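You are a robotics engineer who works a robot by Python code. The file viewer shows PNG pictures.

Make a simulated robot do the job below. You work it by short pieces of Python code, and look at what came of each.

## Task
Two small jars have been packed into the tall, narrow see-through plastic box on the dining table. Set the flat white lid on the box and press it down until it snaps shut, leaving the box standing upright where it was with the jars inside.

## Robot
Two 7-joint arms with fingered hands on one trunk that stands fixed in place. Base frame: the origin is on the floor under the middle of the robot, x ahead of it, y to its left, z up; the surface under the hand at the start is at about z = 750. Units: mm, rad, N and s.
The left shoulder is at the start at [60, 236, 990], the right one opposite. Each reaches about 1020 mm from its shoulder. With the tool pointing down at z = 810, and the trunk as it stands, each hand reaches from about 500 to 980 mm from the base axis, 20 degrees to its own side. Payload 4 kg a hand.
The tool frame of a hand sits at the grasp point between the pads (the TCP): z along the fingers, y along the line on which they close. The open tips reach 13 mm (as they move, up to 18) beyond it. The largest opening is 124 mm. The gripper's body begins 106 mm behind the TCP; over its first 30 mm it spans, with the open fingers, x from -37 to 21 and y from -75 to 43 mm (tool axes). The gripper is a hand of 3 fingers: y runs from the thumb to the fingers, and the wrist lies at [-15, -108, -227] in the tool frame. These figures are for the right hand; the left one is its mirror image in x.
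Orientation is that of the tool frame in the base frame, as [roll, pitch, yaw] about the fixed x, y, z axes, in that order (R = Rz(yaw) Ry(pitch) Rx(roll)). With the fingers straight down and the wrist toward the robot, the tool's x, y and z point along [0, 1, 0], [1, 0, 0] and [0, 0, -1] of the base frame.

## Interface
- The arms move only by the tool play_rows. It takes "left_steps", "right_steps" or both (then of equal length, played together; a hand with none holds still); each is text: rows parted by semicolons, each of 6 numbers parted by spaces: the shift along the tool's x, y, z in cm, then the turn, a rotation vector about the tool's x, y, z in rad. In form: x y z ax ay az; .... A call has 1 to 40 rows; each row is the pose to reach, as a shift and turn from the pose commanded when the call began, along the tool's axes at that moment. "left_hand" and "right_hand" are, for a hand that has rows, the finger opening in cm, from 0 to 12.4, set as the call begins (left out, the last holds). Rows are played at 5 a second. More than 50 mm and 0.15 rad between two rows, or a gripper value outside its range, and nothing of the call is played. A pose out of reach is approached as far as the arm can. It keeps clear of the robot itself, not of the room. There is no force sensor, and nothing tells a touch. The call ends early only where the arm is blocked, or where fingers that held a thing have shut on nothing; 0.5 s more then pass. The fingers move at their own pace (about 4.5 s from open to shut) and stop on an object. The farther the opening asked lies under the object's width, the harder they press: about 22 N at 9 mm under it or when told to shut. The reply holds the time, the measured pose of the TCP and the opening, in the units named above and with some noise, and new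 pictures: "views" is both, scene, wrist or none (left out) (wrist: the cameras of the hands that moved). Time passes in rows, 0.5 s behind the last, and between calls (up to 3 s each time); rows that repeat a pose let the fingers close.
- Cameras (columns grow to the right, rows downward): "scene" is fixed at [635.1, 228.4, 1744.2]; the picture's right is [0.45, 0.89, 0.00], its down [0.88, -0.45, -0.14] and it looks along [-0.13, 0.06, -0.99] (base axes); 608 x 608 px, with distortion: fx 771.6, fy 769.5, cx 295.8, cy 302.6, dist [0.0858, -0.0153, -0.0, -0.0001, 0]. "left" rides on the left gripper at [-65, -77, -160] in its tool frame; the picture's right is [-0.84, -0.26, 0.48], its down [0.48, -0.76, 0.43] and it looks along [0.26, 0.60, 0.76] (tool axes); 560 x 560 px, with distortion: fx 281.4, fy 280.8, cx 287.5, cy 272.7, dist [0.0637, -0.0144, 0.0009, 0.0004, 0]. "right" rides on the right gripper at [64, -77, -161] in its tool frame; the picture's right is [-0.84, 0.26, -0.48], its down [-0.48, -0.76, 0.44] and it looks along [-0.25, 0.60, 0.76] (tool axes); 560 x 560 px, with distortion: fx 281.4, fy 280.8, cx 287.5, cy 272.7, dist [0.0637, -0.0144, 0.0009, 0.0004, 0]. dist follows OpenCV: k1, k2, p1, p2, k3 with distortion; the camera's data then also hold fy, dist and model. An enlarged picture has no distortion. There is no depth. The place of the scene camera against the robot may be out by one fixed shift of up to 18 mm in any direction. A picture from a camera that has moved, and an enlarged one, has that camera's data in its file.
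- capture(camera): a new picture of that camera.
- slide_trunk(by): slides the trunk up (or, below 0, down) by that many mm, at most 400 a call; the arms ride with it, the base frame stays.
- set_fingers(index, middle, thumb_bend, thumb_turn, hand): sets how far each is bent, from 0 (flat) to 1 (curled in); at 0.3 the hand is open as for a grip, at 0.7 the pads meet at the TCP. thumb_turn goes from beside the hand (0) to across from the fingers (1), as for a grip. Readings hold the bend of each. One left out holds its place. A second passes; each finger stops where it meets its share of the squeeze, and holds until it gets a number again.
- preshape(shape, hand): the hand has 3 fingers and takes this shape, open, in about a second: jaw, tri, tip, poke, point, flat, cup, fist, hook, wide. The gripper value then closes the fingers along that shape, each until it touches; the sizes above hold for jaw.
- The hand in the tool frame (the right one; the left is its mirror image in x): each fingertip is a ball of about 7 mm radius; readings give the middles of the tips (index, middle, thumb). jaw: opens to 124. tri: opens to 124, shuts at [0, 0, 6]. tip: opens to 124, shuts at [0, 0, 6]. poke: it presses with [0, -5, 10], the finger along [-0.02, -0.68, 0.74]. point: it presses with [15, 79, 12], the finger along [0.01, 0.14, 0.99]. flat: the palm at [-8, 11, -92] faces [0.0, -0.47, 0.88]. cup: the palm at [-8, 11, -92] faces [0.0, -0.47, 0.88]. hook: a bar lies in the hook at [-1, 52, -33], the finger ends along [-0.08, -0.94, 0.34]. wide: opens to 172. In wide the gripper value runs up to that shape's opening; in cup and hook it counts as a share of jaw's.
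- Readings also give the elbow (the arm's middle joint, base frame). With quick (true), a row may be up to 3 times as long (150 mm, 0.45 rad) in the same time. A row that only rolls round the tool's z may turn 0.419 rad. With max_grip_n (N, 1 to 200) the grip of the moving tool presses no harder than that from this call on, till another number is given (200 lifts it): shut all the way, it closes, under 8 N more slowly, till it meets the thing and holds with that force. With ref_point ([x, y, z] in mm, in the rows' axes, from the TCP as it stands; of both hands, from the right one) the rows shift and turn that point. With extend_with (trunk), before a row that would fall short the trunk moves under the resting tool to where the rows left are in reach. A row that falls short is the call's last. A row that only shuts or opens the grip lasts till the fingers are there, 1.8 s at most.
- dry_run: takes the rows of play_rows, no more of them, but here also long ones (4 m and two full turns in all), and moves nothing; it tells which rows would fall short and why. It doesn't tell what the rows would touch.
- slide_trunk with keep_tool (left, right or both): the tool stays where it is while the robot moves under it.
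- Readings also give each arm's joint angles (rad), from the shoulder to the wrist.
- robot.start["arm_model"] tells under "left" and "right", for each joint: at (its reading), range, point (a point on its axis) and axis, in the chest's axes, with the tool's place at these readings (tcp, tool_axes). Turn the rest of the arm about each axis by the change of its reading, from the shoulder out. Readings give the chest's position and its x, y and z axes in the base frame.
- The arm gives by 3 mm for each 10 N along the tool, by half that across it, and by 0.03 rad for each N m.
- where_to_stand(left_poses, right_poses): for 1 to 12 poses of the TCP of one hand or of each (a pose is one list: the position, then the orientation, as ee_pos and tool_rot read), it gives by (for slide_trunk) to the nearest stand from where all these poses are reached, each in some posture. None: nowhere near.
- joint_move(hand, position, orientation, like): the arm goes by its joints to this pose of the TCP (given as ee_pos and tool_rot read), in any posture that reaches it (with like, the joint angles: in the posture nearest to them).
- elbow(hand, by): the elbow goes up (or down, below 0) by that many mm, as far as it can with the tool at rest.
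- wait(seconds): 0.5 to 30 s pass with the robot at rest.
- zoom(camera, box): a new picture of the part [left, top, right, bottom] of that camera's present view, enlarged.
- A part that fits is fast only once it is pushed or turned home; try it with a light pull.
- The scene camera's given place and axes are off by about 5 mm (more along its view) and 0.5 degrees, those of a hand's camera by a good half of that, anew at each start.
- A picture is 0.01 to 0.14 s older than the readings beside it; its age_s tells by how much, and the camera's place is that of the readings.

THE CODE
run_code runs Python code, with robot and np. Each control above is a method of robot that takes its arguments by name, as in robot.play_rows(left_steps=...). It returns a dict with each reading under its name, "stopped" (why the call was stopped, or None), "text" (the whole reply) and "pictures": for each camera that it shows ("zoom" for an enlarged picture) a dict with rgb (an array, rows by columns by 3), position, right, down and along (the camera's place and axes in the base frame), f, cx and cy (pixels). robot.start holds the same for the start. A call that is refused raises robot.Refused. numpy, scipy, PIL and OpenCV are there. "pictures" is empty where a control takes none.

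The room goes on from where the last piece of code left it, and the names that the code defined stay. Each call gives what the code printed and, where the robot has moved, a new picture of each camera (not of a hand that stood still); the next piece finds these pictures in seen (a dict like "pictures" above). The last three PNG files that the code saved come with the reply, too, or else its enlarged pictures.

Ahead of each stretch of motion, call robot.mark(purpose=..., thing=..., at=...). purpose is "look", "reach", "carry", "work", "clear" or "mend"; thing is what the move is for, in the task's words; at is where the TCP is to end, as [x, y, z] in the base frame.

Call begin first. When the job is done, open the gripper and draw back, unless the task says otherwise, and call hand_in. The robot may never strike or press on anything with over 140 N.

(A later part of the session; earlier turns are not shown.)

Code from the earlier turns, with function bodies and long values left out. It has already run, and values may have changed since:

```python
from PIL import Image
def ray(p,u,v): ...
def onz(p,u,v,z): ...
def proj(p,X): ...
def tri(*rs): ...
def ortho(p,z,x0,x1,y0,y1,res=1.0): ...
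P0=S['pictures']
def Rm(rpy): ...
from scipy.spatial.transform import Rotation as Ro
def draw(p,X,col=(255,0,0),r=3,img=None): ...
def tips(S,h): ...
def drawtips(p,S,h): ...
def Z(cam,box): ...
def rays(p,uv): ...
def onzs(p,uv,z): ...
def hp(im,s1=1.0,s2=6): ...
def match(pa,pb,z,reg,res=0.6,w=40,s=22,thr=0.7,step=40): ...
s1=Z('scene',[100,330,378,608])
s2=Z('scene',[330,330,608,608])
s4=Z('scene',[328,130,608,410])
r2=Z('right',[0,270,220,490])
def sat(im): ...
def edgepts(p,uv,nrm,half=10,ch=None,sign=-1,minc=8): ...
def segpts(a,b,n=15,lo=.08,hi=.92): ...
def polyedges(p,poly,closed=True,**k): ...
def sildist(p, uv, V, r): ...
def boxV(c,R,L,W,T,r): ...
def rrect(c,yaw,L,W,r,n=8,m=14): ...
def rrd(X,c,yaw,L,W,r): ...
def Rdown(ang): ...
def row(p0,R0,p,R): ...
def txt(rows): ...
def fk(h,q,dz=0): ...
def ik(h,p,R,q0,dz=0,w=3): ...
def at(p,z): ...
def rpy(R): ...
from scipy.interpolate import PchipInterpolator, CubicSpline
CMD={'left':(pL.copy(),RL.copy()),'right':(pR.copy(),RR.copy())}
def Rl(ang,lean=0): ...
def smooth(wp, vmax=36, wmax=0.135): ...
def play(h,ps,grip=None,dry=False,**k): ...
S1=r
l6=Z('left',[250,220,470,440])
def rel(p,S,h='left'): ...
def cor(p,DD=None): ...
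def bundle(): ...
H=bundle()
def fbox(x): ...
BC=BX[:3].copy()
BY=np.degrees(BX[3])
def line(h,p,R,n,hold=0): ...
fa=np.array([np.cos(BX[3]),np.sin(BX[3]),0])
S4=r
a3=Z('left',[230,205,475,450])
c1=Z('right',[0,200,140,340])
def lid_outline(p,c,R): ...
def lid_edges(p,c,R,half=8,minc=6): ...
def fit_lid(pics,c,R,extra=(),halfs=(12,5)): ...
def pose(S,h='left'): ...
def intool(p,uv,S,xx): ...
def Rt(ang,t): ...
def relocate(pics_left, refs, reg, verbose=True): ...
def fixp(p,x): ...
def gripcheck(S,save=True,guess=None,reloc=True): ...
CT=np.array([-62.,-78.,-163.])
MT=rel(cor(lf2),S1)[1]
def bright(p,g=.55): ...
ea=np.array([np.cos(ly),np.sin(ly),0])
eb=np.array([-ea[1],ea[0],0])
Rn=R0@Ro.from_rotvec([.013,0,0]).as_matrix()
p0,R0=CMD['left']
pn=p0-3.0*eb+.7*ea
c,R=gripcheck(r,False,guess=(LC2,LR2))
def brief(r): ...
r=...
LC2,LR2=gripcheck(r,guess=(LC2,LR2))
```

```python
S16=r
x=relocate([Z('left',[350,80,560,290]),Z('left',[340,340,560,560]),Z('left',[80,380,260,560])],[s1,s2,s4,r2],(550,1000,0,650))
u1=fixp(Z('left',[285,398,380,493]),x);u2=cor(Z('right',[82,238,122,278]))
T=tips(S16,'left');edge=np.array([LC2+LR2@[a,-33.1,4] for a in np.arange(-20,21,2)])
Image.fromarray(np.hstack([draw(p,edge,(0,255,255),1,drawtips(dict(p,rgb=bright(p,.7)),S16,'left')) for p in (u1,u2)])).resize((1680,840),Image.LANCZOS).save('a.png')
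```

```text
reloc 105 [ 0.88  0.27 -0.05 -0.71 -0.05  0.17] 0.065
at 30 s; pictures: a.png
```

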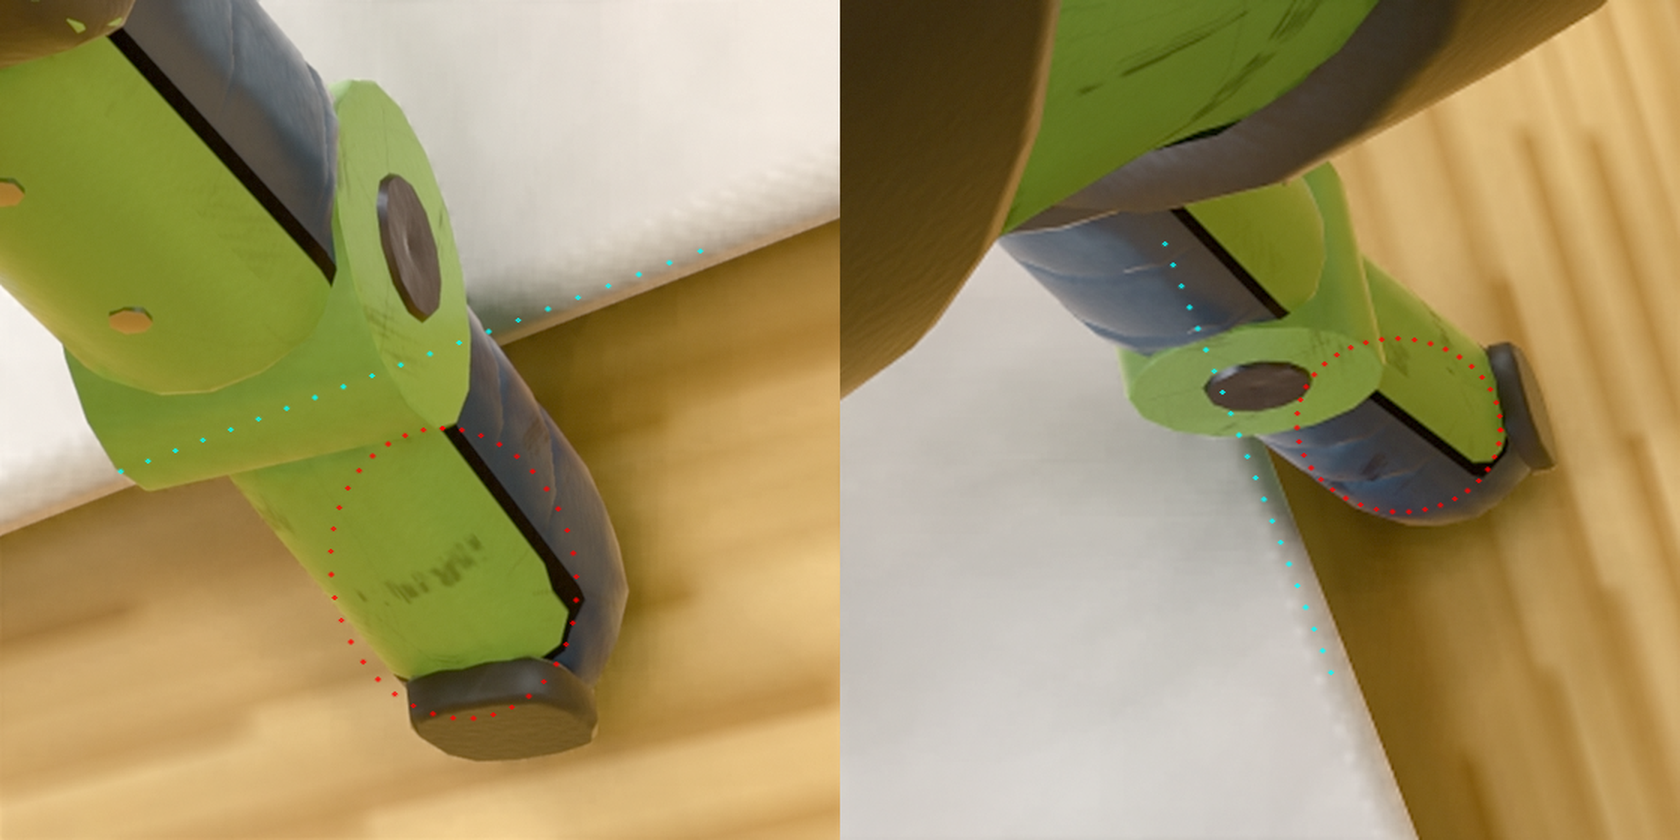

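```python
p0,R0=CMD['left'];piv=np.array([0,12,14.])
Rn=R0@Ro.from_rotvec([.027,0,0]).as_matrix();pn=p0+R0@piv-Rn@piv
r=play('left',line('left',pn,Rn,2),max_grip_n=2.5)
r=robot.set_fingers(thumb_bend=.40,hand='left');S17=r;brief(r)
LC2,LR2=gripcheck(r,guess=(LC2,LR2))
```

```text
stopped None
{'time': 30.5, 'left_ee_pos': [740.4, 259.2, 761.5], 'left_tool_rot': [3.106, 0.007, -2.285], 'left_gripper_width': 68.3, 'left_shape': 'fingers', 'left_bend': [0.67, 0.66, 0.32, 0.98], 'left_fingertips': [[-7.9, 12.4, 5.0], [8.4, 12.6, 5.1], [0.0, -70.3, 0.7]], 'left_joint angles': [-0.058, 1.316, 0.065, 0.614, -0.757, 1.868, 2.649], 'left_elbow': [453.0, 233.6, 1064.6], "left joints allow a turn about the tool's z of": [2.618, -0.175], 'chest position': [2.3, -0.1, 996.0]}
31.8 [740.4, 259.2, 761.5] 65.6 [0.67, 0.66, 0.4, 0.98] [[-7.9, 12.4, 5.0], [8.4, 12.6, 5.1], [-0.3, -68.2, 2.4]]
reloc 104 [ 1.02  0.03  0.84  0.81 -2.17  0.  ] 0.059
n [96] rms 0.02 c [760.21 240.9  751.82] rpy [-0.01 -0.1  49.19]
tips in lid [[  8.86  39.5    5.13]
 [ -7.44  39.74   4.98]
 [  1.1  -41.13   4.98]]
lid in tool [  0.9  -27.27   8.76] [-0.    0.03 -1.  ]
by camera: centre [  1.41 -26.32   9.67] finger edge [ 1.42  6.66 10.74] thumb edge [  1.4  -59.31   8.59] pitch 0.23
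at 32 s; pictures: scene, left, a.png
```

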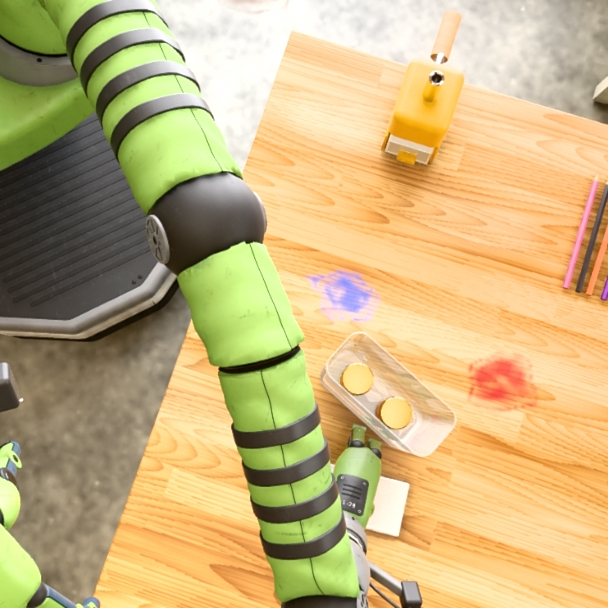

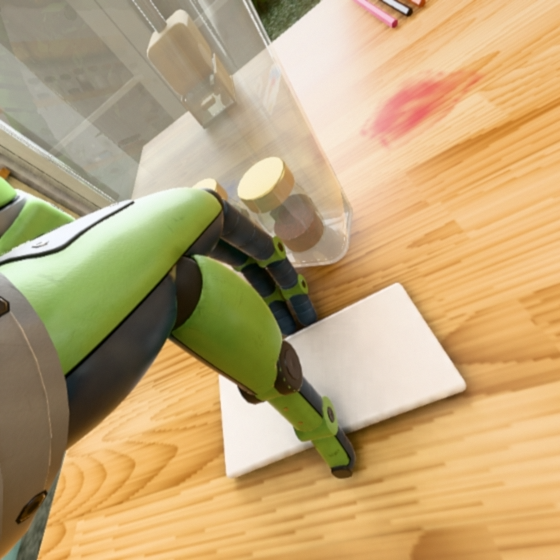

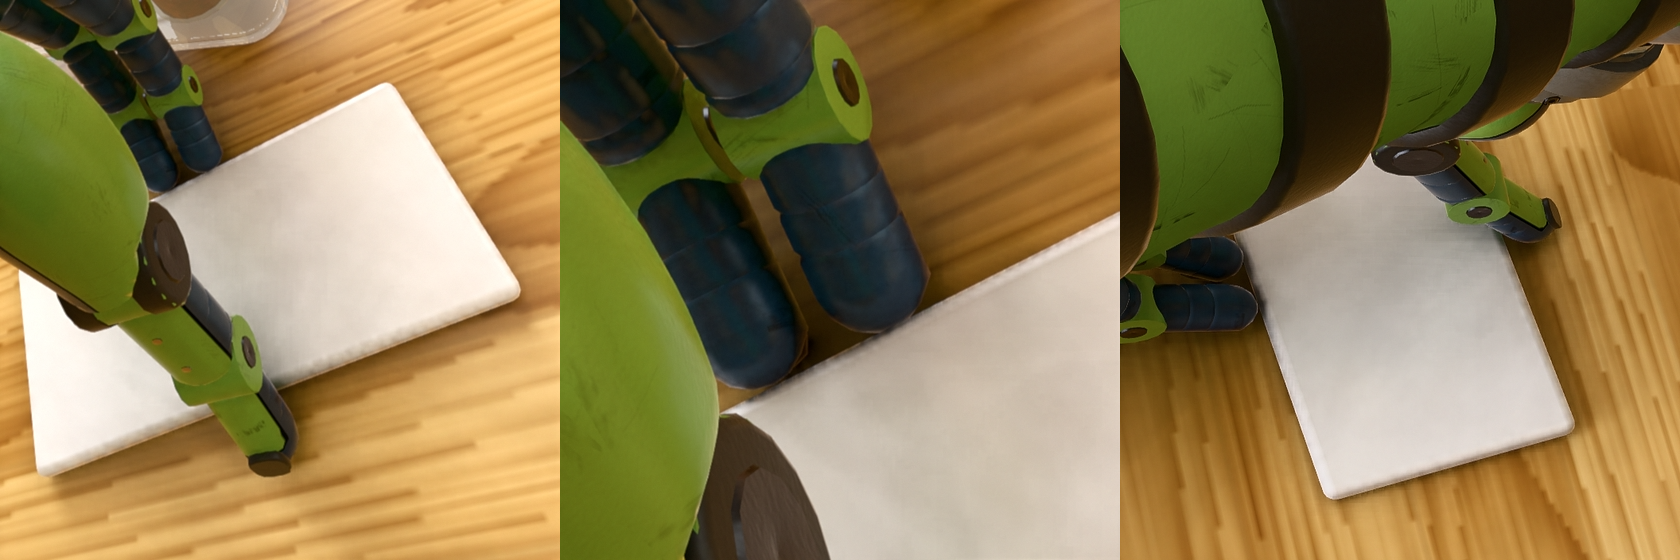

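```python
p0,R0=CMD['left']
r=play('left',[(p0+[0,0,1.5],R0),(p0+[0,0,4]-.5*eb,R0),(p0+[0,0,7.5]-1.5*eb,R0)],max_grip_n=2.5)
g=gripcheck(r,False,guess=(LC2+[0,0,5],LR2))
r=robot.wait(seconds=.5);brief(r);S18=r
g=gripcheck(r,guess=g)
```

```text
stopped None
{'time': 32.8, 'left_ee_pos': [741.4, 258.0, 767.7], 'left_tool_rot': [3.108, 0.004, -2.285], 'left_gripper_width': 64.3, 'left_shape': 'fingers', 'left_bend': [0.66, 0.66, 0.4, 0.98], 'left_fingertips': [[-7.9, 12.4, 5.0], [9.0, 14.2, 4.7], [-0.7, -66.3, 1.9]], 'left_joint angles': [-0.063, 1.319, 0.063, 0.593, -0.756, 1.881, 2.637], 'left_elbow': [454.4, 230.2, 1065.3], "left joints allow a turn about the tool's z of": [4.712, -0.175], 'chest position': [2.5, -0.1, 995.9]}
reloc 115 [ 2.39 -1.45  0.63 -1.22 -0.18 -0.48] 0.131
n [96] rms 0.03 c [760.88 240.1  751.92] rpy [-0.05 -0.09 48.65]
tips in lid [[  8.41  39.06  11.25]
 [ -8.5   40.72  11.58]
 [  1.8  -39.76  11.62]]
lid in tool [  0.83 -26.96  14.88] [-0.    0.03 -1.  ]
by camera: centre [  1.47 -25.16  15.19] finger edge [ 1.2   7.83 16.25] thumb edge [  1.73 -58.14  14.14] pitch 0.14
33.3 [741.5, 258.1, 768.0] 62.4 [0.66, 0.66, 0.4, 0.98] [[-7.9, 12.4, 5.0], [9.0, 14.2, 4.7], [-1.8, -64.2, 3.1]]
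reloc 112 [ 2.31 -1.51  0.69 -1.16 -0.17 -0.38] 0.127
n [94] rms 0.02 c [760.09 240.79 751.86] rpy [-0.03 -0.12 48.71]
tips in lid [[  8.6   38.    11.59]
 [ -8.32  39.68  11.92]
 [  3.   -38.66  10.86]]
lid in tool [  0.96 -25.91  15.27] [-0.    0.03 -1.  ]
by camera: centre [  1.54 -24.12  15.62] finger edge [ 1.29  8.86 16.66] thumb edge [  1.79 -57.1   14.58] pitch 0.14
at 33 s; pictures: scene, left, a.png
```

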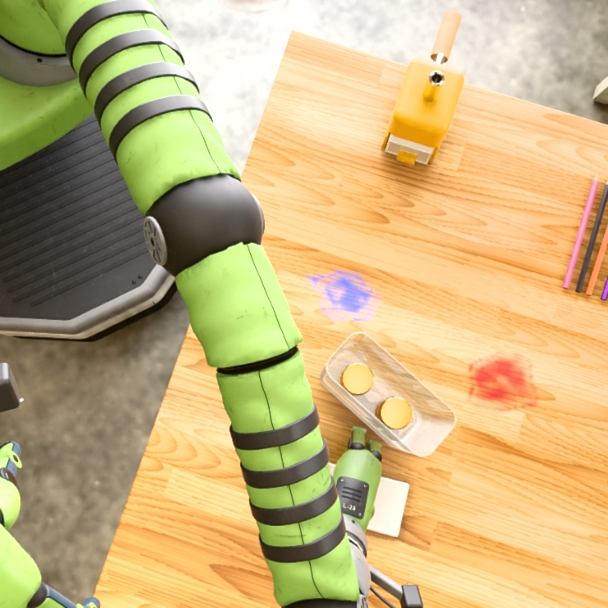

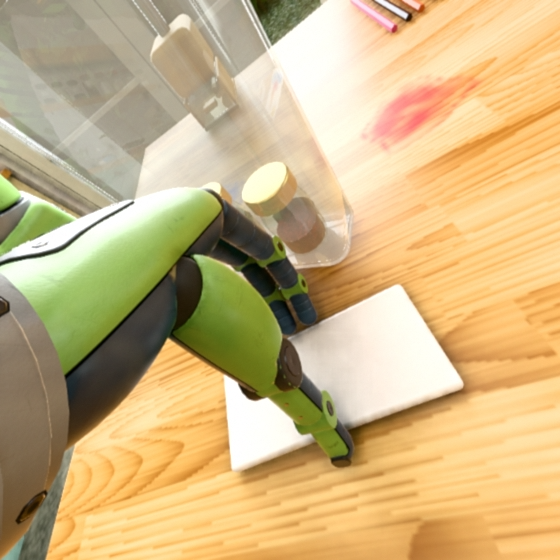

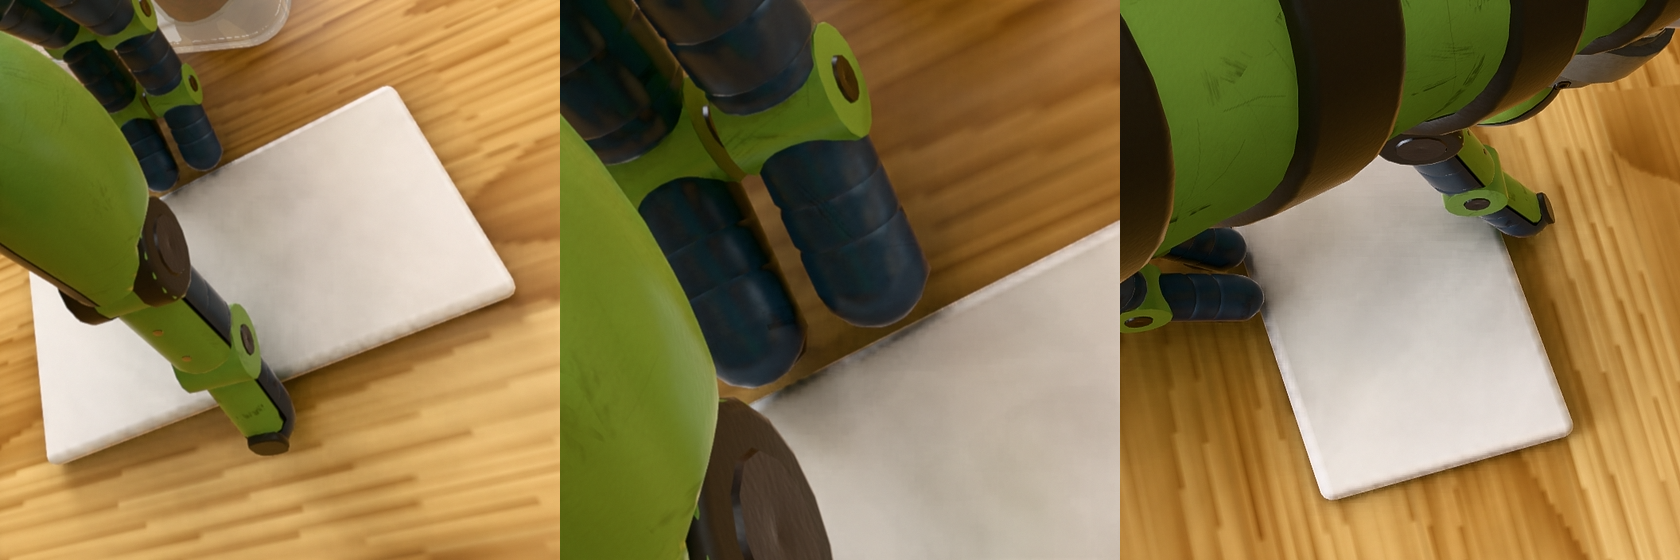

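```python
def joint(pl,ul,pr,ur,S,hw):
    p,Rr=pose(S);o1,d1=ray(pl,*ul);o2,d2=ray(pr,*ur)
    X,e=tri((o1+hw*Rr[:,0],d1),(o2-hw*Rr[:,0],d2));return (X-p)@Rr,e
print('w62 IP',joint(cor(a3),(202,353),cor(c1),(361,234),S4,9.5),'MCP',joint(cor(a3),(123,272),cor(c1),(338,173),S4,11.5))
print('.32 IP',joint(u1,(410/1.5,248/1.5),u2,(418/1.5,388/1.5),S16,9.5),'nail',joint(u1,(503/1.5,715/1.5),u2,(680/1.5,405/1.5),S16,0))
for xx in(-10,-12,-14): print(xx,'w80 IP',intool(l6,(181,391),S1,xx),'MCP',intool(l6,(95,297),S1,xx-6),'w62',intool(a3,(202,353),S4,xx),intool(a3,(123,272),S4,xx-6))
# table edge
e1=Z('scene',[60,330,338,608]);e2=Z('scene',[120,90,400,370])
def wd(p): I=p['rgb'].astype(np.float32);return I[...,0]-I[...,2]
EP=[]
for p,a,b in ((e1,(95,600),(185,340)),(e2,(180,355),(268,105)),(r2,(4,486),(215,383))):
    full=P0[p['cam']];A=onzs(cor(full),[a,b],H);uv=proj(cor(p),A)
    u,n=segpts(*uv,20,.02,.98)
    for sg in(1,-1):
        e=edgepts(p,u,n,12,wd(p),sg,20)
        if len(e)>10: X=onzs(cor(p),e,H);EP.append(X);print(p['cam'],X[0],X[-1],np.polyfit(X[:,0],X[:,1],1))
Image.fromarray(r2['rgb']).save('a.png')
```

```text
w62 IP (array([ -3.77, -23.93, -15.67]), [0.2, 0.2]) MCP (array([ -6.34, -18.32, -58.27]), [0.4, 0.4])
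.32 IP (array([ -2.27, -58.07, -21.88]), [0.3, 0.3]) nail (array([  0.33, -79.08,   1.21]), [0.8, 0.8])
-10 w80 IP [-10.   -31.86 -12.89] MCP [-16.   -25.44 -57.38] w62 [-10.   -20.72  -6.23] [-16.   -16.55 -54.41]
-12 w80 IP [-12.   -33.67 -18.7 ] MCP [-18.   -27.76 -62.  ] w62 [-12.   -22.86 -12.16] [-18.   -19.15 -59.04]
-14 w80 IP [-14.   -35.48 -24.51] MCP [-20.   -30.09 -66.62] w62 [-14.   -25.01 -18.09] [-20.   -21.75 -63.67]
scene [723.65 -86.15 747.51] [497.74 139.1  747.51] [ -1.   635.51]
right [502.96 133.04 747.51] [671.03 -34.35 747.51] [ -1.   633.52]
at 33 s; pictures: a.png
```

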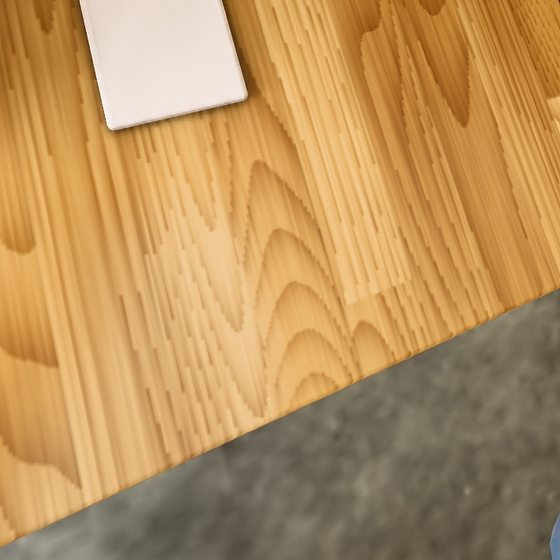

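```python
LC2,LR2=g
ta=np.array([1,1,0])/2**.5;tb=np.array([-1,1,0])/2**.5;EDGE=636.5/2**.5
lyd=np.degrees(rpy(LR2)[2]);ea=LR2[:,0]*[1,1,0];eb=LR2[:,1]*[1,1,0]
LT=LC2-(LC2@ta-EDGE-14)*ta;print(LT)
Gq=LT-34*ta
path=[(at(CMD['left'][0]-30*eb,800),135,0),([775,215,800],100,0),(at(LC2+27*ea,790),lyd,0),(at(LC2+27*ea,770),lyd,0),(at(LT+27*ta,770),45,0),(at(LT+10*ta,800),30,0),(at(Gq-10*ta,800),-45,-.28),(at(Gq,745),-45,-.28),(at(Gq,1000),-55,-.28),(at(BC-34*fa,1000),BY-90,-.28),(at(BC-34*fa,947),BY-90,-.28),(at(BC,980),BY-90,0)]
print(play('left',[(np.array(p,float),Rt(a,t)) for p,a,t in path],dry=True))
q=np.array(S18['left_joint angles']);pp,aa,tt=CMD['left'][0],139,0
for p,a,t_ in path:
    for t in np.linspace(0,1,8)[1:]: q,e=ik('left',pp*(1-t)+t*np.array(p),Rt(aa*(1-t)+t*a,tt*(1-t)+t*t_),q,8)
    pp,aa,tt=np.array(p),a,t_
    pts=fk('left',q,8)[2];print(q,round(e,1),pts[3].round(),pts[5].round(),pts[6].round())
```

```text
[587.8   68.5  751.86]
left hand would fall short: row 7, 8, 9, 10, 11, 12 (row 7: the arm would meet the other arm; short by 30.0 mm and 2.74 rad; another posture of the arm reaches the last pose; with extend_with the robot looks for a place from which the rows are in reach)
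left fingertips at the last pose, as now bent (base frame): [[664.0, 309.0, 977.0], [680.0, 314.0, 977.0], [643.0, 383.0, 979.0]]
[-0.15  1.44 -0.26  0.29 -0.5   1.96  2.42] 1.9 [ 455.  194. 1030.] [ 826.  152. 1027.] [797. 182. 971.]
[-0.29  1.19 -0.26  0.86 -0.7   1.47  2.12] 0.0 [ 430.  182. 1137.] [ 779.  106. 1027.] [772. 148. 971.]
[-0.22  0.91 -0.23  1.4  -1.1   0.75  1.69] 0.0 [ 389.  248. 1223.] [ 695.  190. 1017.] [723. 222. 961.]
[-0.22  0.94 -0.25  1.41 -1.11  0.72  1.73] 0.0 [ 396.  245. 1213.] [695. 190. 997.] [723. 222. 941.]
[-0.62  0.82 -0.27  1.91 -1.25  0.77  2.24] 0.0 [ 323.  153. 1286.] [520.  22. 997.] [550.  52. 941.]
[-0.64  0.72 -0.26  2.01 -1.39  0.66  2.13] 0.0 [ 298.  174. 1312.] [ 494.   35. 1027.] [531.  56. 971.]
[ 0.48  0.74  0.75  2.27 -2.81  0.38  1.85] 0.1 [ 328.  435. 1217.] [450. 166. 988.] [489. 126. 946.]
[ 0.59  0.93  0.79  2.24 -2.81  0.46  1.66] 0.0 [ 354.  464. 1143.] [457. 173. 933.] [497. 133. 891.]
[ 0.25  0.27  0.57  2.06 -2.65 -0.29  1.92] 0.0 [ 199.  377. 1345.] [ 481.  189. 1188.] [ 513.  143. 1146.]
[ 0.66  0.44  0.52  1.52 -2.72 -1.06  1.5 ] 0.0 [ 229.  456. 1285.] [ 589.  473. 1188.] [ 609.  421. 1146.]
[ 0.69  0.49  0.51  1.58 -2.72 -0.98  1.42] 0.0 [ 241.  467. 1269.] [ 589.  473. 1135.] [ 609.  421. 1093.]
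[ 0.18  0.5  -0.01  1.35 -2.81 -1.14  1.59] 0.0 [ 281.  388. 1293.] [ 642.  431. 1207.] [ 657.  392. 1151.]
at 33 s; pictures: scene
```

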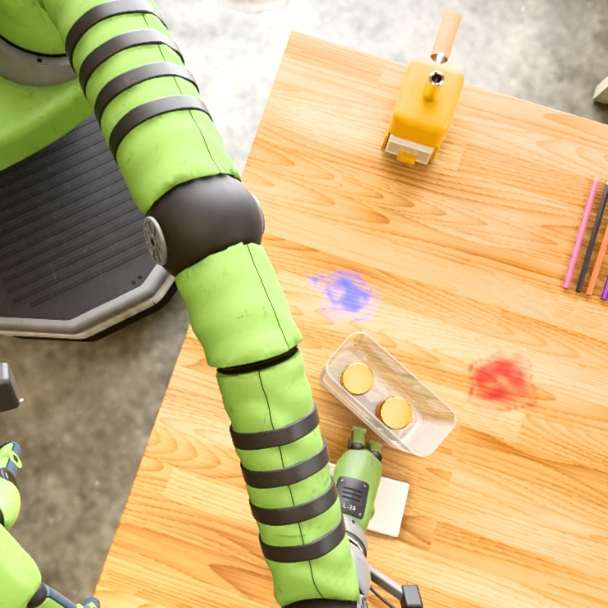

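```python
def mkrows(h,ps):
    p0,R0=CMD[h];out=[];prev=np.zeros(3)
    for p,R in ps:
        r_=row(p0,R0,p,R);n=np.linalg.norm(r_[3:])
        if n>1:
            alt=r_[3:]*(1-2*np.pi/n)
            if np.linalg.norm(alt-prev)<np.linalg.norm(r_[3:]-prev): r_[3:]=alt
        prev=r_[3:].copy();out.append(r_)
    return txt(out)
def play(h,ps,grip=None,dry=False,**k):
    a={h+'_steps':mkrows(h,ps)}
    if dry: return robot.dry_run(**a)['text']
    if grip is not None: a[h+'_hand']=grip
    r=robot.play_rows(**a,**k);CMD[h]=(np.array(ps[-1][0],float),ps[-1][1])
    print('stopped',r['stopped']);print({kk:v for kk,v in r.items() if kk.startswith(h) or kk in('time','chest position')})
    return r
path=[(at(CMD['left'][0]-12*eb,790),132,0),([770,225,795],100,0),(at(LC2+27*ea,790),lyd,0),(at(LC2+27*ea,770),lyd,0),(at(LT+27*ta,770),45,0),(at(LT+10*ta,800),30,0),(at(Gq,800),-10,0),(at(Gq-10*ta,800),-45,0),(at(Gq-10*ta,790),-45,-.28),(at(Gq,745),-45,-.28),([545,150,900],-55,-.28),([570,250,1000],-65,-.28),(at(BC-34*fa,1000),BY-90,-.28),(at(BC-34*fa,947),BY-90,-.28),(at(BC,980),BY-90,0)]
print(play('left',[(np.array(p,float),Rt(a,t)) for p,a,t in path],dry=True))
q=np.array(S18['left_joint angles']);pp,aa,tt=CMD['left'][0],139,0
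for p,a,t_ in path:
    for t in np.linspace(0,1,8)[1:]: q,e=ik('left',pp*(1-t)+t*np.array(p),Rt(aa*(1-t)+t*a,tt*(1-t)+t*t_),q,8)
    pp,aa,tt=np.array(p),a,t_
    pts=fk('left',q,8)[2];print(q,round(e,1),pts[3].round(),pts[5].round(),pts[6].round())
```

```text
every row is in reach
left fingertips at the last pose, as now bent (base frame): [[664.0, 309.0, 977.0], [680.0, 314.0, 977.0], [643.0, 383.0, 979.0]]
[-0.08  1.28  0.07  0.63 -0.79  1.84  2.54] 0.0 [ 450.  230. 1083.] [ 811.  160. 1017.] [782. 192. 961.]
[-0.13  1.16  0.08  0.91 -1.    1.55  2.23] 0.0 [ 435.  228. 1133.] [ 774.  116. 1022.] [767. 158. 966.]
[-0.    0.9   0.12  1.4  -1.36  0.92  1.78] 0.0 [ 394.  305. 1205.] [ 695.  190. 1017.] [723. 222. 961.]
[-0.    0.92  0.11  1.41 -1.38  0.9   1.81] 0.0 [ 400.  304. 1195.] [695. 190. 997.] [723. 222. 941.]
[-0.28  0.81  0.16  1.91 -1.47  1.02  2.31] 0.0 [ 360.  232. 1261.] [520.  22. 997.] [550.  52. 941.]
[-0.27  0.71  0.19  2.01 -1.56  0.92  2.17] 0.0 [ 335.  251. 1286.] [ 494.   35. 1027.] [531.  56. 971.]
[-0.18  0.62  0.23  2.16 -1.95  0.54  1.89] 0.0 [ 315.  287. 1300.] [ 460.   78. 1027.] [502.  71. 971.]
[-0.18  0.59  0.09  2.11 -2.14  0.04  1.51] 0.0 [ 309.  295. 1304.] [ 491.  124. 1027.] [521.  94. 971.]
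[ 0.53  0.8   0.8   2.27 -2.75  0.42  1.74] 0.0 [ 335.  447. 1195.] [450. 166. 978.] [489. 126. 936.]
[ 0.59  0.93  0.79  2.24 -2.81  0.46  1.66] 0.0 [ 354.  464. 1143.] [457. 173. 933.] [497. 133. 891.]
[ 0.92  0.44  1.01  2.21 -2.75 -0.2   1.67] 0.0 [ 201.  479. 1282.] [ 462.  295. 1088.] [ 494.  249. 1046.]
[ 1.06  0.35  1.04  1.87 -2.81 -0.79  1.64] 0.0 [ 164.  473. 1302.] [ 513.  407. 1188.] [ 537.  356. 1146.]
[ 0.77  0.47  0.67  1.52 -2.81 -1.04  1.56] 0.0 [ 226.  472. 1274.] [ 589.  473. 1188.] [ 609.  421. 1146.]
[ 0.78  0.53  0.65  1.58 -2.81 -0.96  1.48] 0.0 [ 236.  483. 1257.] [ 589.  473. 1135.] [ 609.  421. 1093.]
[ 0.18  0.5  -0.01  1.35 -2.81 -1.14  1.59] 0.0 [ 281.  388. 1293.] [ 642.  431. 1207.] [ 657.  392. 1151.]
at 33 s; pictures: scene
```

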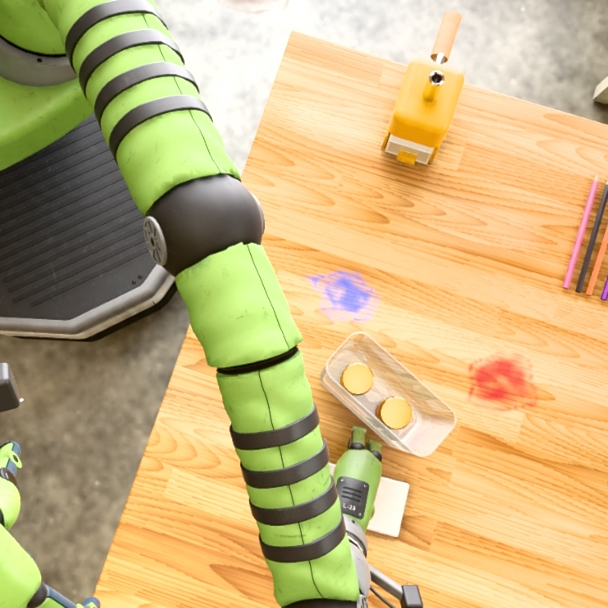

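```python
def smooth(wp,vmax=36,wmax=.135):
    # wp rows: x y z yaw(deg) tilt(rad)
    wp=np.array(wp,float);dd=np.diff(wp,axis=0)
    seg=np.maximum(np.linalg.norm(dd[:,:3],axis=1)/vmax,np.hypot(np.radians(dd[:,3]),dd[:,4])/wmax)
    s=np.r_[0,np.cumsum(seg)];sp=PchipInterpolator(s,wp)
    n=int(np.ceil(s[-1]))
    vv=lambda n:np.minimum(1,np.minimum((np.arange(n)+.7)/2.7,(n-np.arange(n)-.3)/3.5))
    while vv(n).sum()<s[-1]: n+=1
    v=vv(n);W=sp(np.cumsum(v)/v.sum()*s[-1]);return [(w[:3],Rt(w[3],w[4])) for w in W]
def cur(h='left'):
    p,R=CMD[h];return [*p,np.degrees(np.arctan2(R[1,1],R[0,1])),-np.arcsin(R[2,1])]
print(cur())
P_=LC2+27*ea
robot.mark(purpose='mend',thing='flat white lid',at=[float(v) for v in at(P_,770)])
p0,R0=CMD['left']
r=play('left',[(p0+[0,0,8],R0),(at(p0-7*eb,786),Rt(136,-.02)),(at(p0-14*eb,790),Rt(131,0))],max_grip_n=200)
r=play('left',smooth([cur(),[770,232,795,100,0],[*at(P_,778),lyd,.015]]),grip=5.0);S19=r
def scene_lid(c,R,box=None):
    uv=proj(cor(P0['scene']),c)[0];u0=np.clip(uv-75,0,458)
    sz=Z('scene',[u0[0],u0[1],u0[0]+150,u0[1]+150]);return sz
t1=Z('left',[200,200,500,500]);LC2,LR2,E=fit_lid([t1],LC2,LR2,halfs=(16,8,4));print((tips(r,'left')-LC2)@LR2)
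```

```text
[np.float64(740.7402147176806), np.float64(258.3950491757368), np.float64(766.2862935315819), np.float64(138.92887085075836), np.float64(-0.029502876177338648)]
stopped None
{'time': 34.5, 'left_ee_pos': [751.4, 248.8, 791.7], 'left_tool_rot': [-3.14, 0.001, -2.428], 'left_gripper_width': 54.0, 'left_shape': 'fingers', 'left_bend': [0.66, 0.66, 0.4, 0.98], 'left_fingertips': [[-7.9, 12.4, 5.0], [9.0, 14.2, 4.7], [-0.9, -54.9, 6.3]], 'left_joint angles': [-0.091, 1.255, 0.061, 0.67, -0.791, 1.819, 2.539], 'left_elbow': [448.2, 232.0, 1090.9], "left joints allow a turn about the tool's z of": [4.538, -0.175], 'chest position': [2.5, -0.1, 995.9]}
stopped None
{'time': 37.7, 'left_ee_pos': [776.7, 259.3, 780.0], 'left_tool_rot': [-3.132, -0.001, 2.419], 'left_gripper_width': 50.4, 'left_shape': 'jaw', 'left_bend': [0.54, 0.54, 0.54, 1.0], 'left_fingertips': [[-7.9, 32.4, 5.2], [9.2, 31.8, 5.4], [-0.6, -34.2, 6.6]], 'left_joint angles': [-0.021, 0.897, 0.082, 1.414, -1.339, 0.894, 1.778], 'left_elbow': [395.8, 301.8, 1206.1], "left joints allow a turn about the tool's z of": [2.618, -1.222], 'chest position': [2.4, 0.5, 996.9]}
n [76] rms 0.03 c [756.46 242.22 752.47] rpy [-0.01 -0.07 49.24]
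[[ 58.43 -12.44  21.93]
 [ 58.02   4.66  21.76]
 [ -8.09  -4.4   21.26]]
at 38 s; pictures: scene, left, 223_zoom.png
```

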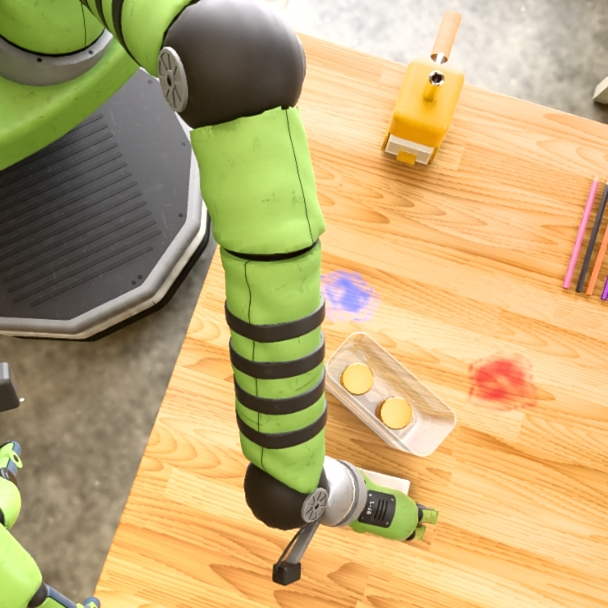

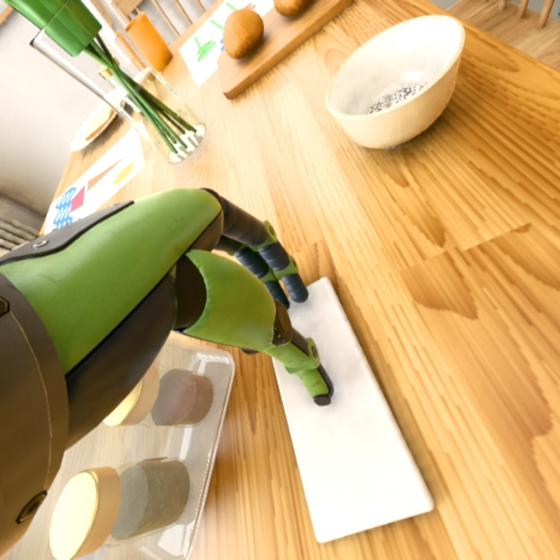

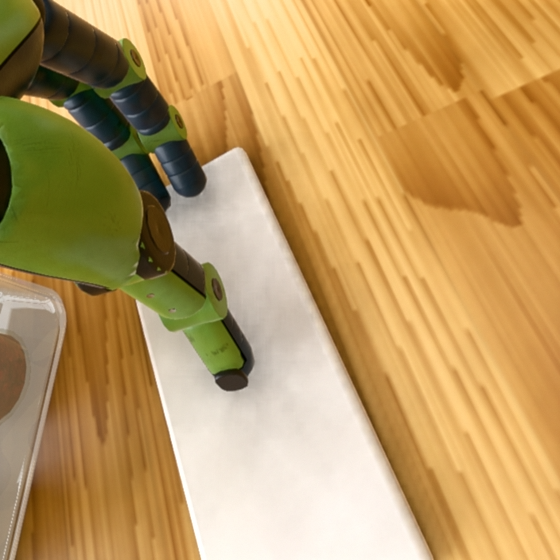

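```python
ea=LR2[:,0]*[1,1,0];eb=LR2[:,1]*[1,1,0];lyd=np.degrees(rpy(LR2)[2])
c_=cur();pA=np.array(c_[:3])+4*eb-[0,0,10.7]
LT=LC2-(LC2@ta-EDGE-16)*ta
dyaw=45-lyd
pB=at(LT+Rm([0,0,np.radians(dyaw)])@(pA-LC2),pA[2])
robot.mark(purpose='mend',thing='flat white lid',at=[float(v) for v in pB])
ps=line('left',pA,Rt(c_[3],c_[4]),3)+smooth([[*pA,c_[3],c_[4]],[*pB,c_[3]+dyaw,c_[4]]],vmax=22)
r=play('left',ps);S20=r
t1=Z('left',[190,230,510,550]);LC3,LR3,E=fit_lid([t1],at(LT,751.7),Rm([0,0,np.pi/4]),halfs=(16,8,4));print((tips(r,'left')-LC3)@LR3,LC3@ta-EDGE)
```

```text
stopped None
{'time': 41.5, 'left_ee_pos': [608.8, 92.2, 770.3], 'left_tool_rot': [-3.134, 0.006, 2.349], 'left_gripper_width': 50.8, 'left_shape': 'jaw', 'left_bend': [0.54, 0.54, 0.53, 1.0], 'left_fingertips': [[-7.9, 32.4, 5.2], [9.2, 31.8, 5.4], [0.5, -33.5, 6.7]], 'left_joint angles': [-0.316, 0.789, 0.105, 1.929, -1.452, 0.976, 2.304], 'left_elbow': [353.0, 227.2, 1272.4], "left joints allow a turn about the tool's z of": [4.014, -0.698], 'chest position': [2.5, -1.1, 997.4]}
n [46] rms 0.03 c [588.43  76.5  751.45] rpy [-0.32  0.07 45.05]
[[ 57.78 -11.59  13.46]
 [ 57.32   5.51  13.26]
 [ -8.06  -2.66  12.38]] 20.10003331778944
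at 42 s; pictures: scene, left, 226_zoom.png
```

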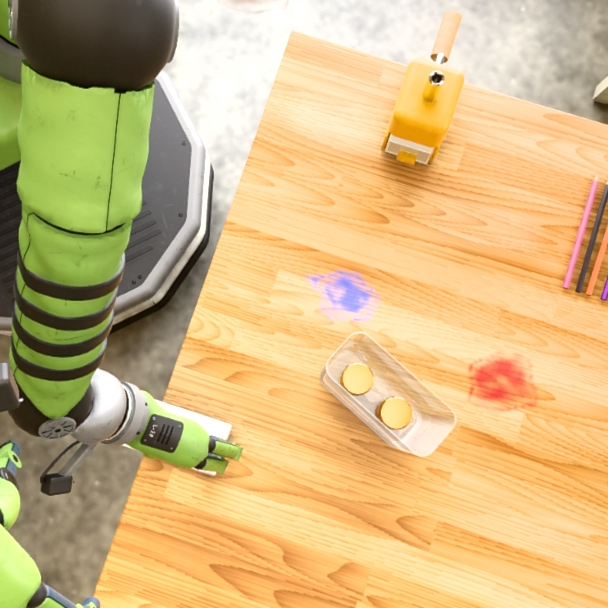

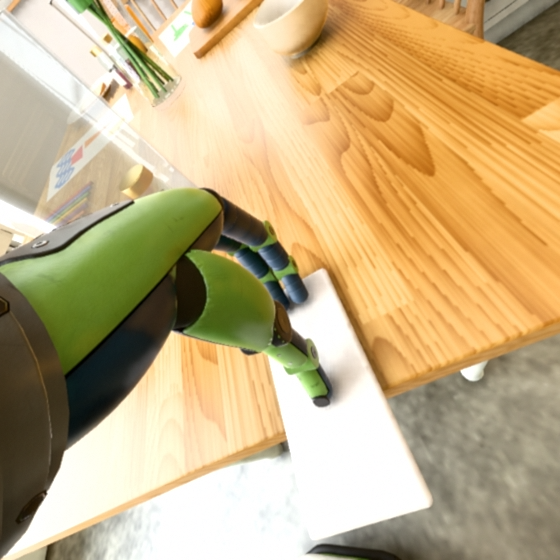

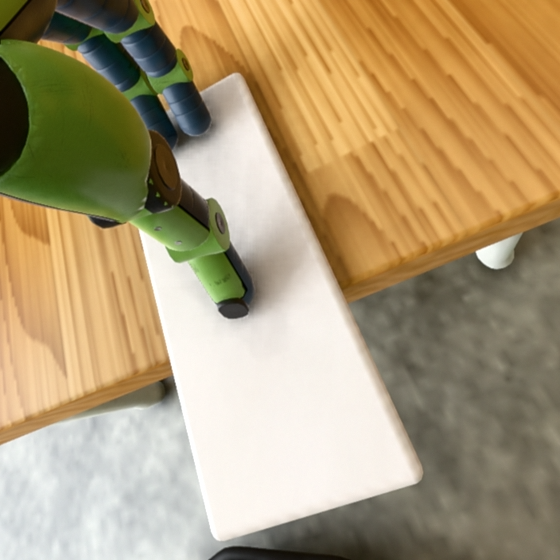

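```python
c_=cur();off=np.array(S20['left_ee_pos'])-CMD['left'][0];print(off)
pC=np.array(c_[:3])-6*ta
LC3=at(LC3-6*ta,751.7)
PHI=-.28;Lp=np.array([0,8.2,-5.9])
Rg=Rt(-45,PHI);Gq=LC3-34*ta-Rg@Lp;print(Gq)
ps=line('left',pC,CMD['left'][1],2)+[(pC+[0,0,6],CMD['left'][1])]+smooth([[*(pC+[0,0,6]),c_[3],c_[4]],[*at(pC-5*ta,800),35,0],[*at(Gq+12*ta,805),-10,0],[*at(Gq+2*ta,800),-40,-.06],[*(Gq+[0,0,46]),-45,PHI]])
fut=[(Gq,Rg),(Gq+[0,0,30],Rg)]+[(np.array(p,float),Rt(a,t)) for p,a,t in path[-5:]]
t=play('left',ps+fut,dry=True);print(len(ps),t)
if t.startswith('every'):
    robot.mark(purpose='reach',thing='flat white lid',at=[float(v) for v in Gq])
    r=play('left',ps[:4])
    r=play('left',ps[4:],grip=9.2);S21=r
```

```text
[ 2.16 -0.29  3.  ]
[555.72  52.63 743.76]
19 every row is in reach
left fingertips at the last pose, as now bent (base frame): [[671.0, 291.0, 977.0], [686.0, 297.0, 977.0], [655.0, 356.0, 975.0]]
stopped None
{'time': 42.9, 'left_ee_pos': [601.6, 87.3, 780.5], 'left_tool_rot': [-3.131, 0.002, 2.314], 'left_gripper_width': 50.0, 'left_shape': 'jaw', 'left_bend': [0.54, 0.54, 0.54, 1.0], 'left_fingertips': [[-7.9, 32.4, 5.2], [9.2, 31.8, 5.4], [0.4, -33.4, 7.0]], 'left_joint angles': [-0.325, 0.763, 0.117, 1.946, -1.445, 0.97, 2.272], 'left_elbow': [346.1, 230.3, 1277.5], "left joints allow a turn about the tool's z of": [4.014, -0.524], 'chest position': [2.8, -1.1, 997.3]}
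stopped None
{'time': 46.4, 'left_ee_pos': [555.9, 51.3, 790.5], 'left_tool_rot': [2.861, -0.002, 0.787], 'left_gripper_width': 91.7, 'left_shape': 'jaw', 'left_bend': [0.4, 0.41, 0.42, 0.99], 'left_fingertips': [[-7.6, 52.5, 5.4], [9.3, 52.8, 5.7], [0.6, -54.1, 3.7]], 'left_joint angles': [0.555, 0.761, 0.785, 2.288, -2.817, 0.394, 1.801], 'left_elbow': [327.4, 449.9, 1207.1], "left joints allow a turn about the tool's z of": [2.618, -2.094], 'chest position': [2.6, -0.6, 997.8]}
at 46 s; pictures: scene, left
```

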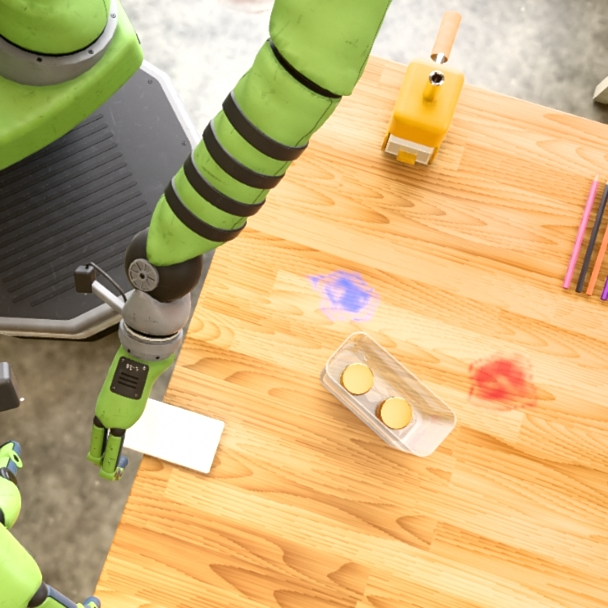

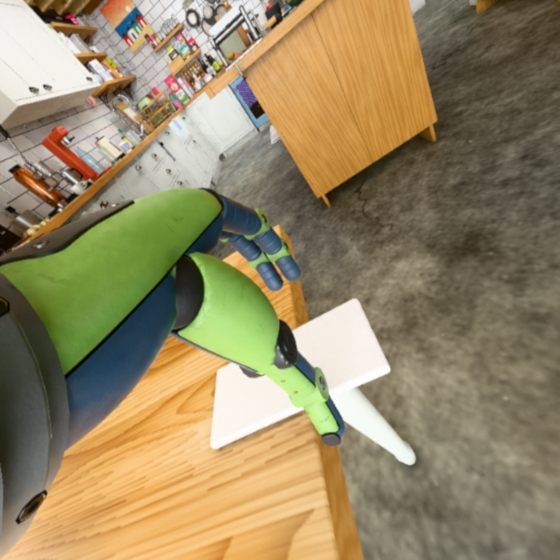

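```python
def lid_edges(p,c,R,half=8,minc=6):
    P,N=lid_outline(cor(p),c,R);out=[];I=p['rgb'].astype(int);n=I.shape[0]
    for u,nn in zip(P,N):
        e=edgepts(p,[u],[nn],half,minc=minc)
        if not len(e): continue
        i=np.clip((e[0]-5*nn).round().astype(int),0,n-1);o=np.clip((e[0]+6*nn).round().astype(int),0,n-1)
        ci=I[i[1],i[0]];co=I[o[1],o[0]]
        if ci.min()>110 and ci[0]-ci[2]<75 and co[0]>co[2] and co[0]>=co[1] and co[0]>45: out.append(e[0])
    return np.array(out)
def ZX(cam,X,size):
    p=dict(robot.capture(camera=cam)['pictures'][cam]);p['cam']=cam;n=p['rgb'].shape[0]
    u=np.clip(proj(cor(p),X)[0]-size/2,0,n-size);return Z(cam,[u[0],u[1],u[0]+size,u[1]+size])
t1=Z('left',[195,250,405,460]);sz=ZX('scene',LC3,130);c1=ZX('right',LC3-20*ta+[0,0,20],150)
x=relocate([Z('left',[80,400,240,560]),Z('left',[200,440,320,560])],[s1,r2,e2],(450,850,0,400))
p21,R21=pose(S21)
for pics in ([t1],[fixp(t1,x)],[sz],[c1]):
    c,R,E=fit_lid(pics,LC3,Rm([0,0,np.pi/4]),halfs=(16,8,4));print((c-p21)@R21,c@ta-EDGE)
v1=Z('left',[265,320,385,440]);v2=ZX('right',tips(S21,'left')[2]+[0,0,15],70)
Image.fromarray(np.hstack([p['rgb'][:560] for p in (t1,sz,c1)])).save('a.png')
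Image.fromarray(np.hstack([drawtips(p,S21,'left') for p in (fixp(v1,x),cor(v2))])).save('b.png')
```

```text
reloc 26 [ 0.95 -1.44 -0.17  3.13 -1.3  -1.08] 0.101
n [92] rms 0.03 c [583.35  70.72 751.29] rpy [-0.13  0.13 45.67]
[33.06 -5.37 39.33] 12.426404588646562
n [92] rms 0.03 c [584.52  69.65 751.23] rpy [-0.07 -0.07 45.62]
[33.12 -3.87 39.82] 12.494074668673875
n [103] rms 0.03 c [584.49  69.8  752.6 ] rpy [ 0.51  0.25 45.59]
[33.21 -3.61 38.47] 12.574132562036937
n [85] rms 0.03 c [585.01  67.87 751.73] rpy [-0.4  -0.59 45.67]
[32.21 -2.18 39.79] 11.580334594522697
at 46 s; pictures: a.png, b.png
```

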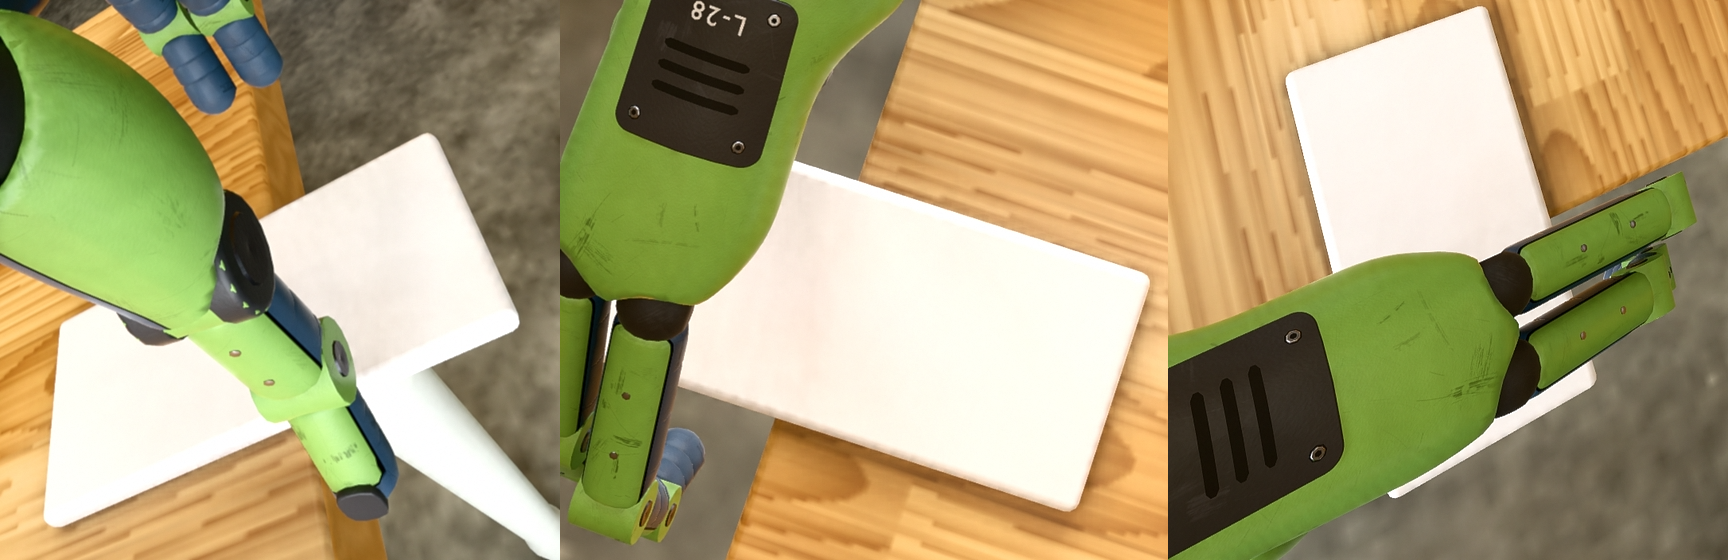

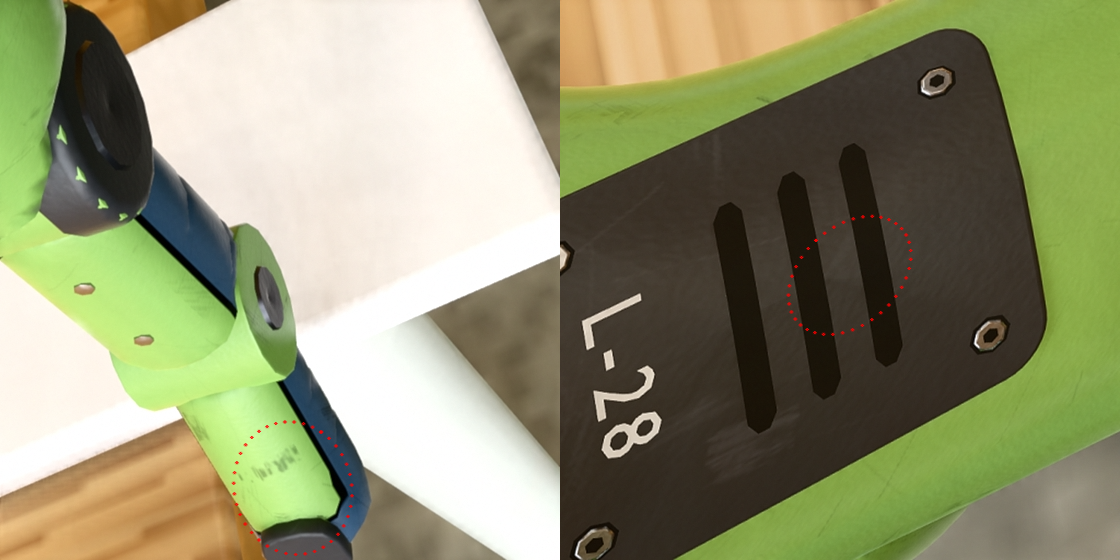

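```python
LC3=np.array([584.5,69.7,751.7]);LR3=Rm([0,0,np.radians(45.6)])
Rg=Rt(-44.6,PHI);Gq=LC3-33.5*ta-Rg@(Lp+[0,-1.,-.3])
off=p21-CMD['left'][0];print(off,Gq)
robot.mark(purpose='reach',thing='flat white lid',at=[float(v) for v in Gq])
r=play('left',line('left',Gq-off,Rg,5));S22=r
def gripcheck(S,guess,box=(165,205,455,495),show=True):
    t1=Z('left',box);p,Rr=pose(S);q1=cor(t1)
    c,R,E=fit_lid([t1],*guess,halfs=(16,8,4));print('tips in lid',(tips(S,'left')-c)@R)
    M=np.array([q1['right'],q1['down'],q1['along']]);ct=CT+MT.T@(M@(c-q1['position']));Rt_=MT.T@M@R
    print('by camera: centre',ct,'finger edge',ct+Rt_@[-33,-33,0],'thumb edge',ct+Rt_@[-33,33,0],'pitch',np.degrees(Rt_[2,0]).round(2))
    if show: Image.fromarray(np.hstack([p['rgb'] for p in (t1,Z('left',[235,225,335,325]),Z('left',[270,330,390,450]))])).save('a.png')
    return c,R
g=gripcheck(r,(LC3,LR3),show=False)
if np.linalg.norm(g[0]-LC3)<4:
    r=play('left',[CMD['left']]*4,grip=6.2,max_grip_n=12);S23=r
    g=gripcheck(r,g)
```

```text
[ 0.18 -1.33  0.74] [557.1   49.67 743.75]
stopped None
{'time': 47.8, 'left_ee_pos': [556.9, 50.4, 743.6], 'left_tool_rot': [2.86, 0.0, 0.788], 'left_gripper_width': 91.7, 'left_shape': 'jaw', 'left_bend': [0.4, 0.41, 0.42, 0.99], 'left_fingertips': [[-7.6, 52.5, 5.4], [9.3, 52.8, 5.7], [0.6, -54.1, 3.7]], 'left_joint angles': [0.663, 0.967, 0.859, 2.269, -2.749, 0.501, 1.553], 'left_elbow': [348.0, 480.0, 1124.1], "left joints allow a turn about the tool's z of": [5.411, -2.094], 'chest position': [3.2, 1.6, 997.4]}
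n [60] rms 0.03 c [583.38  70.09 751.57] rpy [-0.27  0.12 45.52]
tips in lid [[-40.54 -46.79   1.12]
 [-23.64 -47.27   0.95]
 [-31.62  56.16 -26.37]]
by camera: centre [33.91  8.94 -5.92] finger edge [ 1.07 40.86  3.06] thumb edge [  0.75 -22.63 -14.96] pitch 0.06
stopped None
{'time': 49.3, 'left_ee_pos': [557.0, 50.3, 743.7], 'left_tool_rot': [2.86, -0.002, 0.789], 'left_gripper_width': 74.9, 'left_shape': 'jaw', 'left_bend': [0.45, 0.45, 0.46, 1.0], 'left_fingertips': [[-8.9, 44.4, 4.7], [9.2, 45.4, 5.2], [-0.2, -45.2, 6.0]], 'left_joint angles': [0.663, 0.967, 0.859, 2.269, -2.751, 0.501, 1.555], 'left_elbow': [348.0, 480.0, 1124.1], "left joints allow a turn about the tool's z of": [5.411, -2.094], 'chest position': [3.2, 1.5, 997.4]}
n [59] rms 0.16 c [584.08  69.18 752.26] rpy [ 0.79 -0.32 45.59]
tips in lid [[-41.65 -37.77  -0.  ]
 [-23.56 -38.99  -0.25]
 [-32.47  47.51 -27.36]]
by camera: centre [33.78 10.04 -6.19] finger edge [ 0.99 41.76  3.63] thumb edge [  0.58 -21.37 -15.6 ] pitch -0.36
at 49 s; pictures: scene, left, a.png
```

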